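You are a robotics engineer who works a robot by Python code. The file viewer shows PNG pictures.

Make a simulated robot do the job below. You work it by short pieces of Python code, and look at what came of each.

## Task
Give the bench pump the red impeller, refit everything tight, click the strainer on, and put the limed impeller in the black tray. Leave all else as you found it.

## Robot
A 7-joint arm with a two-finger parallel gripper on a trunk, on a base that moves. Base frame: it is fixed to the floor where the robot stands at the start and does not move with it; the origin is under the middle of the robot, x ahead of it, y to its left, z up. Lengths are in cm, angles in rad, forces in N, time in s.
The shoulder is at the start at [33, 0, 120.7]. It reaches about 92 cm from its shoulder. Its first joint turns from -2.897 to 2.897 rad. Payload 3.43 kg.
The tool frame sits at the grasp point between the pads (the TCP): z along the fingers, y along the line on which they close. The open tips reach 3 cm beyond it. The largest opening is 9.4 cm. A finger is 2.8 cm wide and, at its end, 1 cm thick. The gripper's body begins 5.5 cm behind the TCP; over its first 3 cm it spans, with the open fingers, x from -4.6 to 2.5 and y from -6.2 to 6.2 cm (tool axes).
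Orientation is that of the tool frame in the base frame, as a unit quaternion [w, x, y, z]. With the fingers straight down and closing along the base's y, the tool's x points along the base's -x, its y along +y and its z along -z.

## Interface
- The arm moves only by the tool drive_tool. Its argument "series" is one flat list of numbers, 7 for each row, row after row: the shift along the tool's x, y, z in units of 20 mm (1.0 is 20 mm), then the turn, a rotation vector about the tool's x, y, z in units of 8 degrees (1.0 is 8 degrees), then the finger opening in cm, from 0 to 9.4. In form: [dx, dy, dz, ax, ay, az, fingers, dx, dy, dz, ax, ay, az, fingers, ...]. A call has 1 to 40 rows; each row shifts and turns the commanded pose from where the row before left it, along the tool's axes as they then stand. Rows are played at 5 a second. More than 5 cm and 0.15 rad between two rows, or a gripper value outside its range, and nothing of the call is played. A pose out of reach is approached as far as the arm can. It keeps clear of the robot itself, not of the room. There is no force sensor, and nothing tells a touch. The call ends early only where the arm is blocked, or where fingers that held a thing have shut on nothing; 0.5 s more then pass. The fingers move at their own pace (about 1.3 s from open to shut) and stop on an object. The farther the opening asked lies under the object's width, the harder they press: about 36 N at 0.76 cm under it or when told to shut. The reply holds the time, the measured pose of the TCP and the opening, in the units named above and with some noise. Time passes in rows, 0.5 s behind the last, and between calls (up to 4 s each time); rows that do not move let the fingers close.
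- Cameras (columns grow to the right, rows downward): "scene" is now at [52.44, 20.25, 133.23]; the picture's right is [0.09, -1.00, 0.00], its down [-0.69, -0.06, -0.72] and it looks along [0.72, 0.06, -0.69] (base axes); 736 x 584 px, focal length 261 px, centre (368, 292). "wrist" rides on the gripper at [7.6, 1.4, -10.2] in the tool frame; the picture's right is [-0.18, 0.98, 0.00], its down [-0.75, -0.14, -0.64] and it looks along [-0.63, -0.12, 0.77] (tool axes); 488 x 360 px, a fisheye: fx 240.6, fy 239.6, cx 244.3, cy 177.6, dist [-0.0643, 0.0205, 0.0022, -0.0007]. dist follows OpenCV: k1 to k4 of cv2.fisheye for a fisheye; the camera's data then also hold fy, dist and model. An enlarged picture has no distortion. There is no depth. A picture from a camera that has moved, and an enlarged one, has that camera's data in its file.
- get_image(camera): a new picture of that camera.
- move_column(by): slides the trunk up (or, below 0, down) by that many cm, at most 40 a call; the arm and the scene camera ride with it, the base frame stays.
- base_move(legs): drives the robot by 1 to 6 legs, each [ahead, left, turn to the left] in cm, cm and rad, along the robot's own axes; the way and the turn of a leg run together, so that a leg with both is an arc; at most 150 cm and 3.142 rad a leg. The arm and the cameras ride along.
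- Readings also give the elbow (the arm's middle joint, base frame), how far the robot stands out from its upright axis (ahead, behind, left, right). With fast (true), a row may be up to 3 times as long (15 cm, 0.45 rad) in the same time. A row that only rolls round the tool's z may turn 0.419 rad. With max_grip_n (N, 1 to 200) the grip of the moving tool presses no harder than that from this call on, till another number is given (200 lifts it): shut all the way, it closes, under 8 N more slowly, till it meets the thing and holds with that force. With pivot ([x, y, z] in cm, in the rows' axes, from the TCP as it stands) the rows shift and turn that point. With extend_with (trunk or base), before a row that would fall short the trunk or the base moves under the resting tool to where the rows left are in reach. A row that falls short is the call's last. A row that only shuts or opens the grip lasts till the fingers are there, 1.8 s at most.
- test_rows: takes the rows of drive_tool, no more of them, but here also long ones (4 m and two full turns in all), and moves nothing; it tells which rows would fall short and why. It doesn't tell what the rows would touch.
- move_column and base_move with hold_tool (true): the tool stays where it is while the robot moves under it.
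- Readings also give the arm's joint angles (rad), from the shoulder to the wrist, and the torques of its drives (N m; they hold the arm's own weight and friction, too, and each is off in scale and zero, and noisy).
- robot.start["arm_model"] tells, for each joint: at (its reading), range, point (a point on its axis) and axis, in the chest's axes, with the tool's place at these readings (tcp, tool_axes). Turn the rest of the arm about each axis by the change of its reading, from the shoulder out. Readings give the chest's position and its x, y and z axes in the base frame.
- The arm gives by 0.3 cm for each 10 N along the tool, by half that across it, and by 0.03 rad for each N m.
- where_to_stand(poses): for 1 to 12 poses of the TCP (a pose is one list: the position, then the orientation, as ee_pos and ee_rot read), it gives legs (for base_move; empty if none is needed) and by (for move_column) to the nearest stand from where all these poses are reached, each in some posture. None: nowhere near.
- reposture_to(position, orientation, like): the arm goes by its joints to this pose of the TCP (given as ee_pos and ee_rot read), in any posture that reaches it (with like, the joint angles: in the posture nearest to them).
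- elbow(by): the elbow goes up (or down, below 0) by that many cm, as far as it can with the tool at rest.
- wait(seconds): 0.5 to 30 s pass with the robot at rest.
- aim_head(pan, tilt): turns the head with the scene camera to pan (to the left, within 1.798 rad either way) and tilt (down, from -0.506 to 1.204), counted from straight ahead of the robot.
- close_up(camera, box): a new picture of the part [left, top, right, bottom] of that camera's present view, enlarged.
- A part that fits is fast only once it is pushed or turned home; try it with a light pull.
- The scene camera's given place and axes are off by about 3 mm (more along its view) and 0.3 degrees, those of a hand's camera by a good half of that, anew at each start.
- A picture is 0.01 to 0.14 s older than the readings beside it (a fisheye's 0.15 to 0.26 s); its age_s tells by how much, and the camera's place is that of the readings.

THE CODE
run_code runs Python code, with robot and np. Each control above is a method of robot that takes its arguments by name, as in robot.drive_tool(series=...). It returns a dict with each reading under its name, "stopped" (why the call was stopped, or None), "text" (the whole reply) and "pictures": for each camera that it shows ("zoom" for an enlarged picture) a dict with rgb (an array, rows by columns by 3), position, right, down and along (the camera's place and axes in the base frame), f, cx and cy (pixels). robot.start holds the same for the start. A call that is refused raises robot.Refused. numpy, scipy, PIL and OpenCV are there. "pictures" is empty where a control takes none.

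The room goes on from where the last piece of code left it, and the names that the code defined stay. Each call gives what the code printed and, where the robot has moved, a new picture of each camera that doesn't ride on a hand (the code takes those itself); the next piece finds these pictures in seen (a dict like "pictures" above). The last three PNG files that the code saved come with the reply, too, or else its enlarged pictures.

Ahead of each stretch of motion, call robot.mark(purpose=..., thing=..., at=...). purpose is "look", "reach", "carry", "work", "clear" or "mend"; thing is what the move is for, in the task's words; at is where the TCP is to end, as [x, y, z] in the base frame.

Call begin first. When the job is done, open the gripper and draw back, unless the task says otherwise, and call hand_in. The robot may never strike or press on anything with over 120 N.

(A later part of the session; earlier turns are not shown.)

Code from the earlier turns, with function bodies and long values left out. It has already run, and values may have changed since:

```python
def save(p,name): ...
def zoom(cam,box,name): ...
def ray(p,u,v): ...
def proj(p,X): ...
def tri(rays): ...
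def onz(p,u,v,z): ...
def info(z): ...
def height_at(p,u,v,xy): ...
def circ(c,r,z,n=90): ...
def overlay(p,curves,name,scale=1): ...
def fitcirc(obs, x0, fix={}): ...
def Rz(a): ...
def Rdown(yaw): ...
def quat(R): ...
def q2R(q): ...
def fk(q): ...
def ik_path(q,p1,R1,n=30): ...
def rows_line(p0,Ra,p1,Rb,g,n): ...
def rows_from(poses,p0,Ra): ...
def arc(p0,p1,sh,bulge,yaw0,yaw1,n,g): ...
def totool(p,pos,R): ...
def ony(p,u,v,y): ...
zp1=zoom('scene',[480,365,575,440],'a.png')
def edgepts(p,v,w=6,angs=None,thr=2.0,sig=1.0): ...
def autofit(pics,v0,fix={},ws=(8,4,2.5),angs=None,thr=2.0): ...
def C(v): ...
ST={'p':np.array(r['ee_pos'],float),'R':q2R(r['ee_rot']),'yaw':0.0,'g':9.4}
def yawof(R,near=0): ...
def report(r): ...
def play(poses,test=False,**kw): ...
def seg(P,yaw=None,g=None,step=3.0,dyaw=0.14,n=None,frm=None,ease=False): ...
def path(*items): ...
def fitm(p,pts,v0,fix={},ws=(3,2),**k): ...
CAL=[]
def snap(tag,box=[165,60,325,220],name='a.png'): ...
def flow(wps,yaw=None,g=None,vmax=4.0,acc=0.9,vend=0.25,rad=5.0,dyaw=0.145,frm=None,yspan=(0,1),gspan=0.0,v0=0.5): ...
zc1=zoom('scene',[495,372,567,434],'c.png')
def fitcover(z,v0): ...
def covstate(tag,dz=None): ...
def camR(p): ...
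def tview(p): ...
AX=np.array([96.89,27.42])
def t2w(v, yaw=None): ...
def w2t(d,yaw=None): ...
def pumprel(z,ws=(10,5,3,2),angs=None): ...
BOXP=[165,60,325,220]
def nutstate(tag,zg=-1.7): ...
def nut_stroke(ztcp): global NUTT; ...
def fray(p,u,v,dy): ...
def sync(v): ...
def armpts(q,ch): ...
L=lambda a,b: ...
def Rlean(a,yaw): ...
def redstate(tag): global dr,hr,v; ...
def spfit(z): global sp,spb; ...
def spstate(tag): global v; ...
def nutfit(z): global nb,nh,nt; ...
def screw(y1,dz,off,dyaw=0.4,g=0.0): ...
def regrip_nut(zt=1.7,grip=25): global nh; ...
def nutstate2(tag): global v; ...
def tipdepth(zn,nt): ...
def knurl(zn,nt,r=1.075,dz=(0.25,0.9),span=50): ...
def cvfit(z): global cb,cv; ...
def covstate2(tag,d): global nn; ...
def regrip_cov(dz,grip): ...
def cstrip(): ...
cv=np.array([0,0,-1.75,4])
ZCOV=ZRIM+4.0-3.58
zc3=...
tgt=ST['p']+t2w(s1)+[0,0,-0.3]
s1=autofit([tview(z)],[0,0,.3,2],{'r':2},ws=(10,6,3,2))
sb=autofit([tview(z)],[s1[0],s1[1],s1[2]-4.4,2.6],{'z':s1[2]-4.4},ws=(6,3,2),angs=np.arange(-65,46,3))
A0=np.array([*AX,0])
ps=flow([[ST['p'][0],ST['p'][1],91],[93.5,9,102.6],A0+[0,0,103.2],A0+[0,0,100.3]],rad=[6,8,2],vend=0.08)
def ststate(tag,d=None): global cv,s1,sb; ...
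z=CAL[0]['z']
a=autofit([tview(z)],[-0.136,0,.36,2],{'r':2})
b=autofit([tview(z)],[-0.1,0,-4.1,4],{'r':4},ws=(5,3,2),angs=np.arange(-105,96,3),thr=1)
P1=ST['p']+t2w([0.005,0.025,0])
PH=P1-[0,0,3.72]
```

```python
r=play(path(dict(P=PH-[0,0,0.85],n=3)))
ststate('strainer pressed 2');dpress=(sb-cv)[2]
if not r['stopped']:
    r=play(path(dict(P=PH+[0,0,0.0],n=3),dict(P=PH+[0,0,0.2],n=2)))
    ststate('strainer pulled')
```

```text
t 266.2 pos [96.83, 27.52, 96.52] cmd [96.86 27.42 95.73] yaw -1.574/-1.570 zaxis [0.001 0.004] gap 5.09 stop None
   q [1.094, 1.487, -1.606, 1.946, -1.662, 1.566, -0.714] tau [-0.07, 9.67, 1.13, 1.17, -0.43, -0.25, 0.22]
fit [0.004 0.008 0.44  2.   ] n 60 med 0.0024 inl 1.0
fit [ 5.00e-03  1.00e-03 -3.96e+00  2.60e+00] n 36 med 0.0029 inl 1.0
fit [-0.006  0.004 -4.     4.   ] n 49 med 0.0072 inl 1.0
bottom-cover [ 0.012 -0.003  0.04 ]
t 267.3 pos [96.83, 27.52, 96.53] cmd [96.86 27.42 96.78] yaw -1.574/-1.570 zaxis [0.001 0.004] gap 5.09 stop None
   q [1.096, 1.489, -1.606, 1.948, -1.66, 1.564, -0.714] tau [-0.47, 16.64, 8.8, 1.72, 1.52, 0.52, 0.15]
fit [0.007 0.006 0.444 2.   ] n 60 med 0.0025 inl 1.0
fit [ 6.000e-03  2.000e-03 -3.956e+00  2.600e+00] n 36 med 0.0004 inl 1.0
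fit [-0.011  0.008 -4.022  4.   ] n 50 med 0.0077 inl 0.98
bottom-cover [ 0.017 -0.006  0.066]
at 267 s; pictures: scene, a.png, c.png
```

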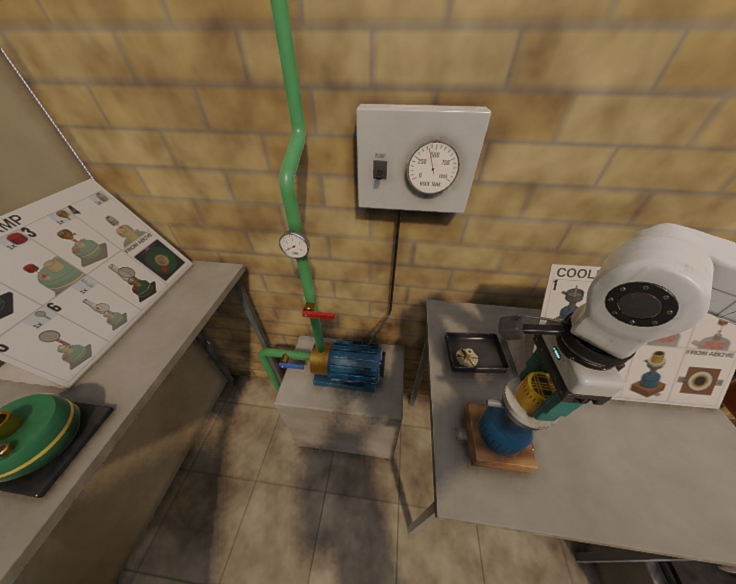

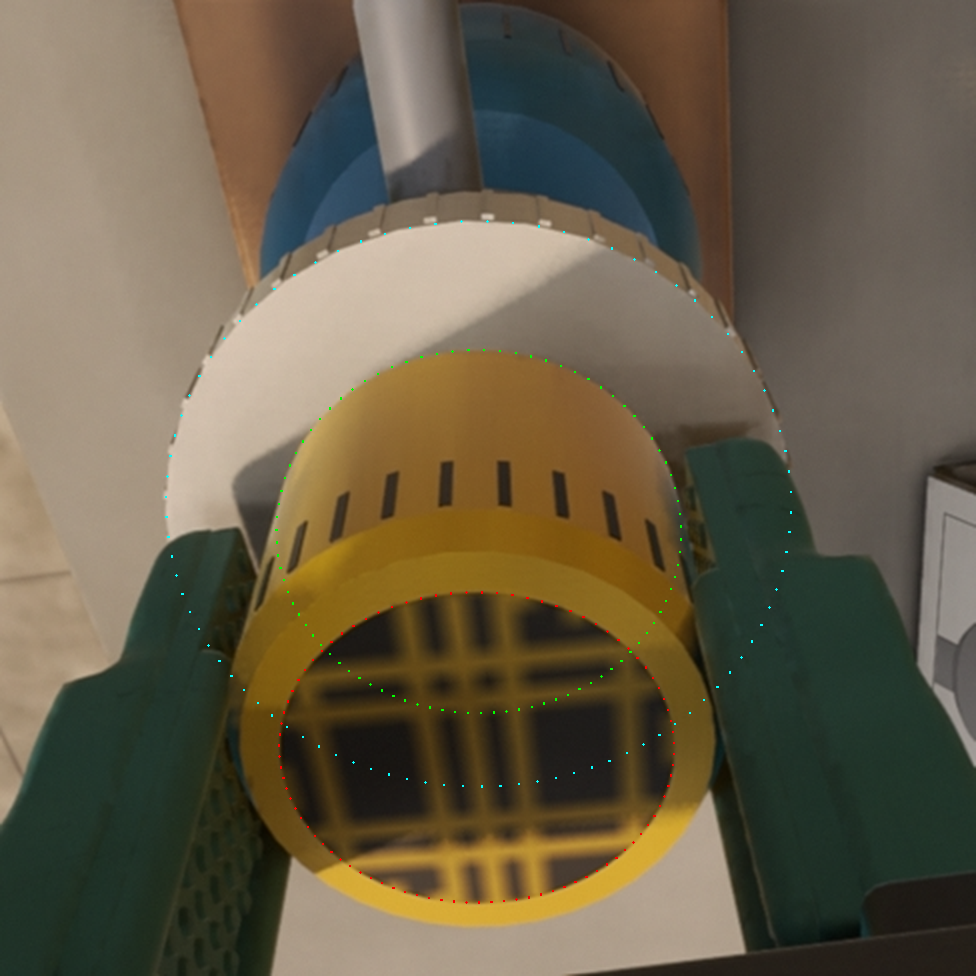

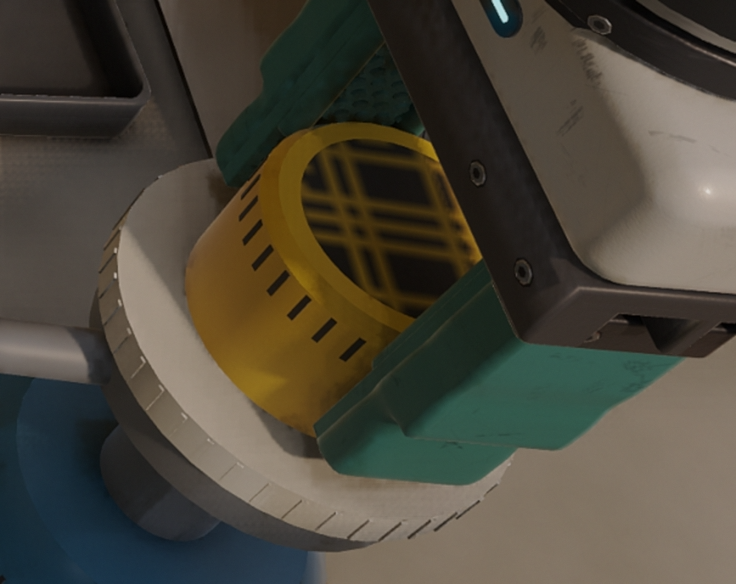

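```python
r=play(path(dict(P=PH+[0,0,0.32],n=1)))
ststate('strainer pulled 2')
```

```text
t 267.8 pos [96.83, 27.52, 96.53] cmd [96.86 27.42 96.9 ] yaw -1.574/-1.570 zaxis [0.001 0.004] gap 5.09 stop None
   q [1.096, 1.491, -1.606, 1.95, -1.66, 1.564, -0.712] tau [-0.24, 17.74, 10.96, 2.08, 1.92, 0.69, 0.15]
fit [0.005 0.006 0.442 2.   ] n 60 med 0.0026 inl 1.0
fit [ 5.000e-03  1.000e-03 -3.958e+00  2.600e+00] n 36 med 0.001 inl 1.0
fit [-0.007  0.005 -4.008  4.   ] n 49 med 0.007 inl 1.0
bottom-cover [ 0.012 -0.004  0.05 ]
at 268 s; pictures: scene, a.png, c.png
```

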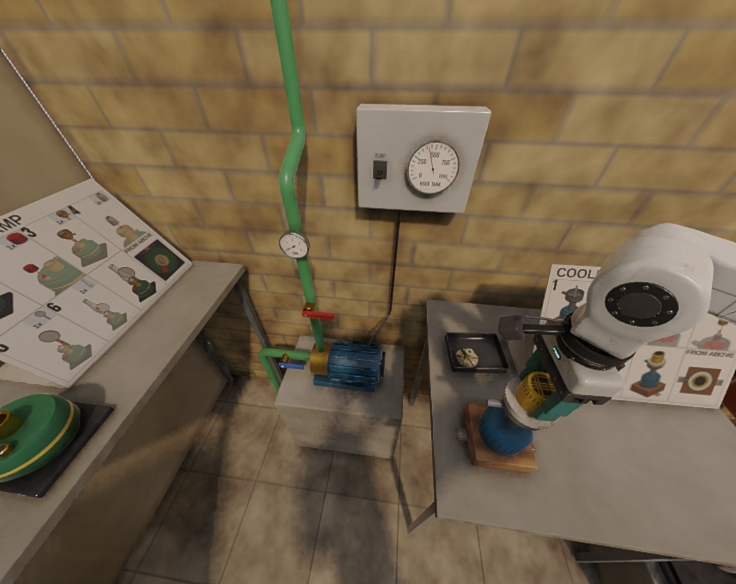

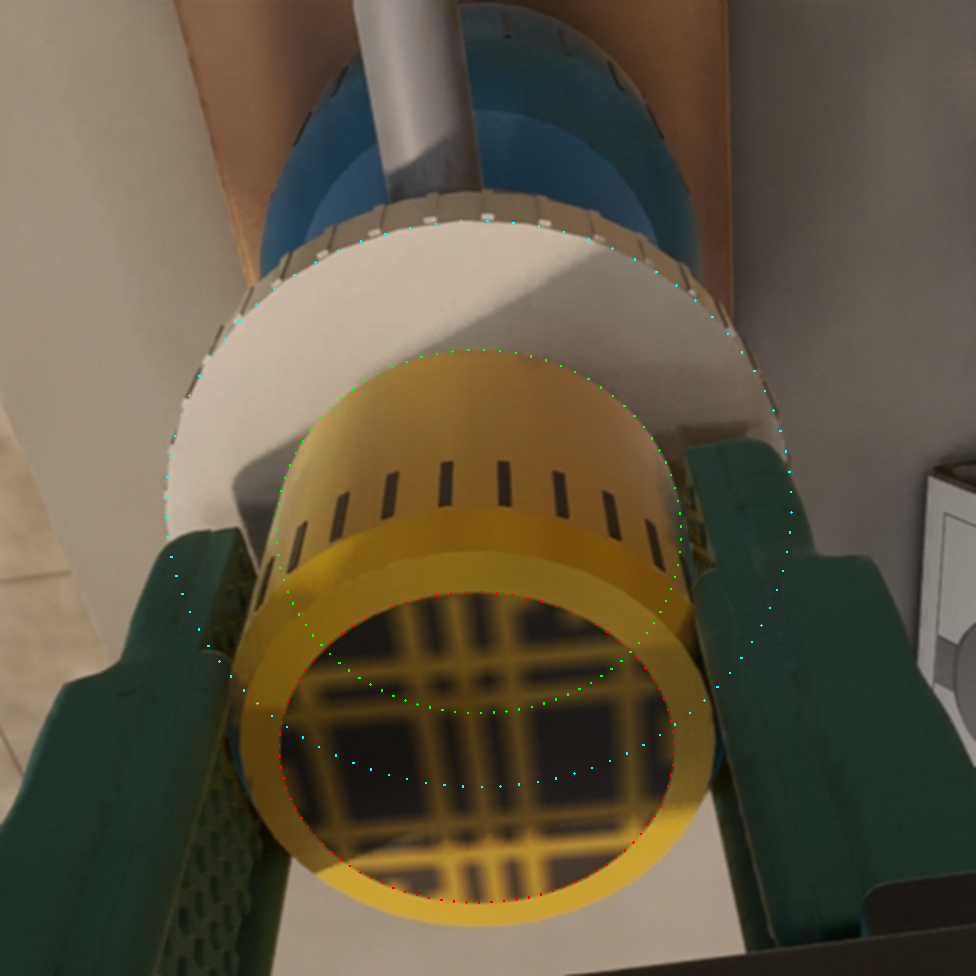

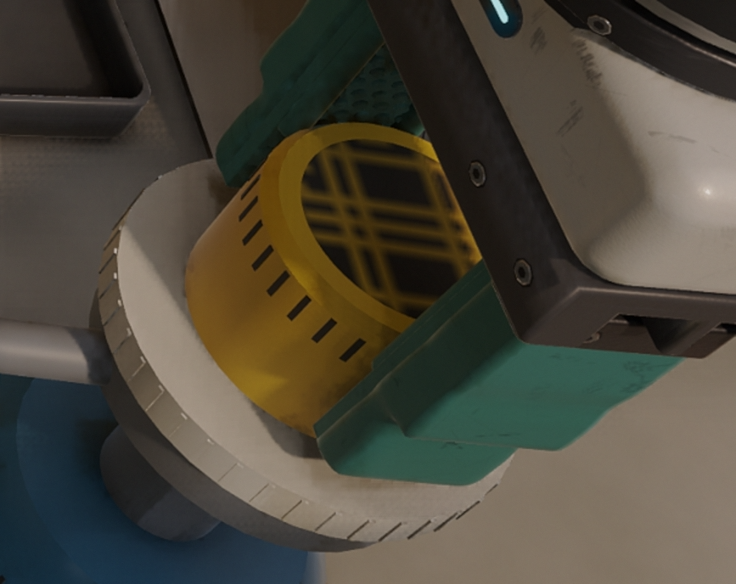

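```python
robot.mark(purpose='clear',thing='strainer',at=[92,16,112])
r=play(path(dict(P=PH,n=1),dict(g=9.4,n=1)))
ps=flow([[PH[0],PH[1],107],[92,16,112]],rad=[4],vend=0.3)
t=play(ps,test=True);print(t)
if t.startswith('every') and r['finger_gap']>8.5:
    r=play(ps)
    ze=zoom('scene',[480,365,575,440],'a.png');zoom('scene',[435,315,535,390],'b.png')
    for zz in [zp1,ze]:
        a=autofit([zz],[97.1,27.58,96.45,2],{'r':2},ws=(14,8,4,2))
        b=autofit([zz],[*a[:2],a[2]-4.4,4],{'r':4,'x':a[0],'y':a[1]},ws=(6,4,2),angs=np.arange(20,240,3),thr=1);print('strainer top over cover',a[2]-b[2])
    W=robot.get_image(camera='wrist')['pictures']['wrist'];save(W,'c.png')
```

```text
t 269.1 pos [96.87, 27.4, 96.47] cmd [96.86 27.42 96.58] yaw -1.574/-1.570 zaxis [0.001 0.004] gap 9.39 stop None
   q [1.094, 1.489, -1.609, 1.948, -1.66, 1.564, -0.714] tau [-0.33, 16.15, 8.96, 1.04, 0.93, 0.0, 0.15]
every row is in reach
t 271.7 pos [91.8, 15.98, 111.94] cmd [ 92.  16. 112.] yaw -1.574/-1.570 zaxis [0.001 0.004] gap 9.39 stop None
   q [1.424, 1.705, -1.344, 1.957, -1.356, 1.724, -1.002] tau [-0.61, 15.73, 8.73, -0.56, 1.0, 0.01, 0.17]
fit [97.157 27.514 96.377  2.   ] n 58 med 0.0045 inl 1.0
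fit [97.157 27.514 91.891  4.   ] n 64 med 0.0073 inl 1.0
strainer top over cover 4.48572090542541
fit [97.151 27.506 96.386  2.   ] n 58 med 0.0039 inl 1.0
fit [97.151 27.506 91.899  4.   ] n 62 med 0.0054 inl 0.98
strainer top over cover 4.486696199660287
at 272 s; pictures: scene, a.png, b.png, c.png
```

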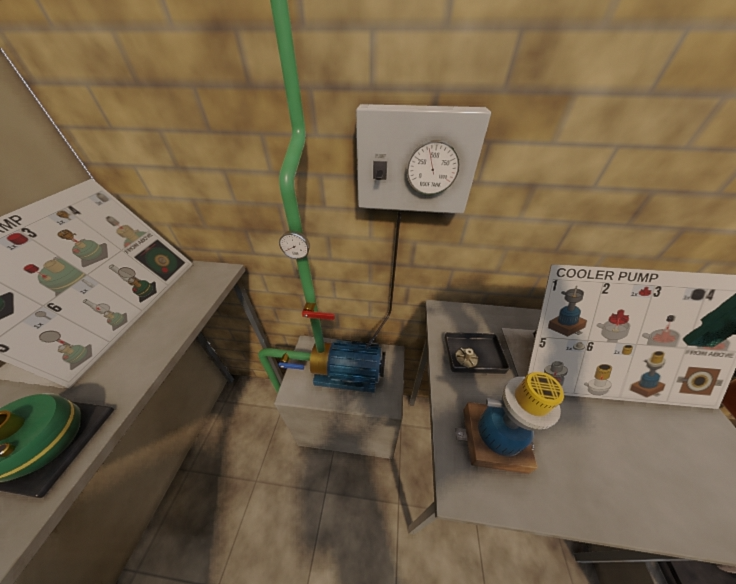

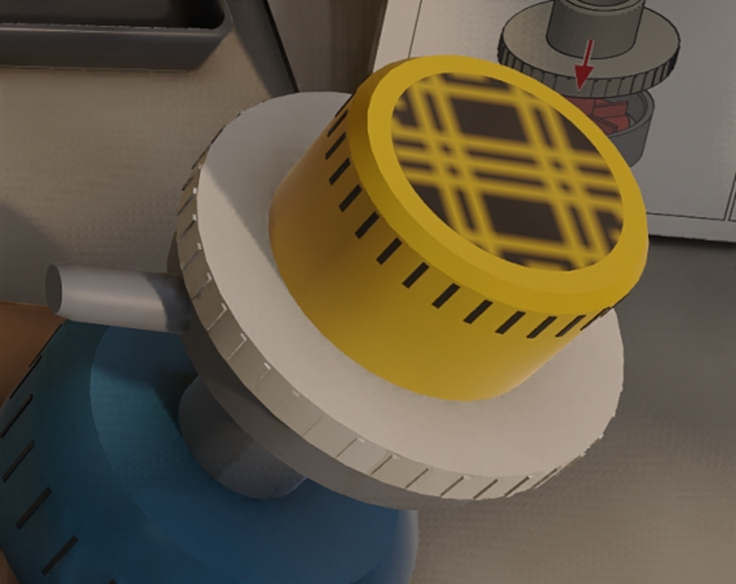

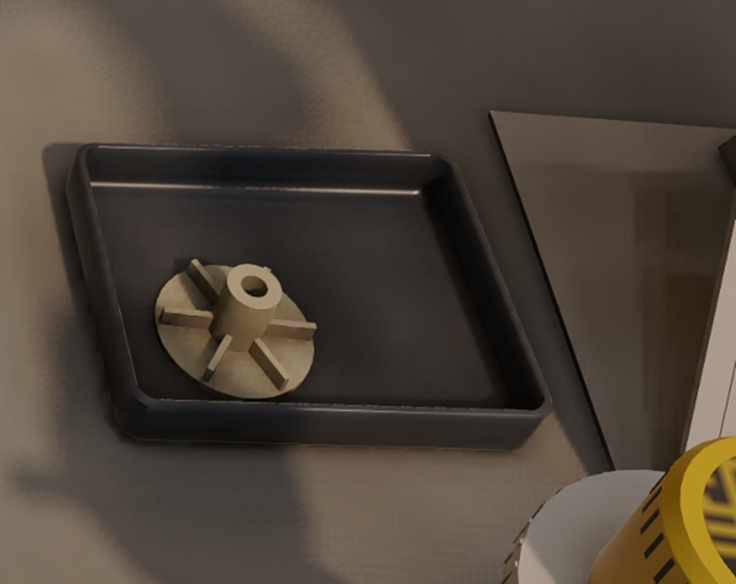

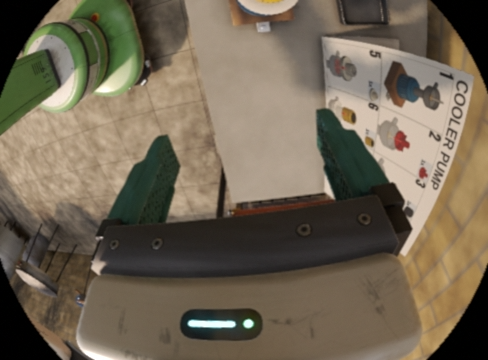

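Request:
hand_in()

```text
Handed in.
```

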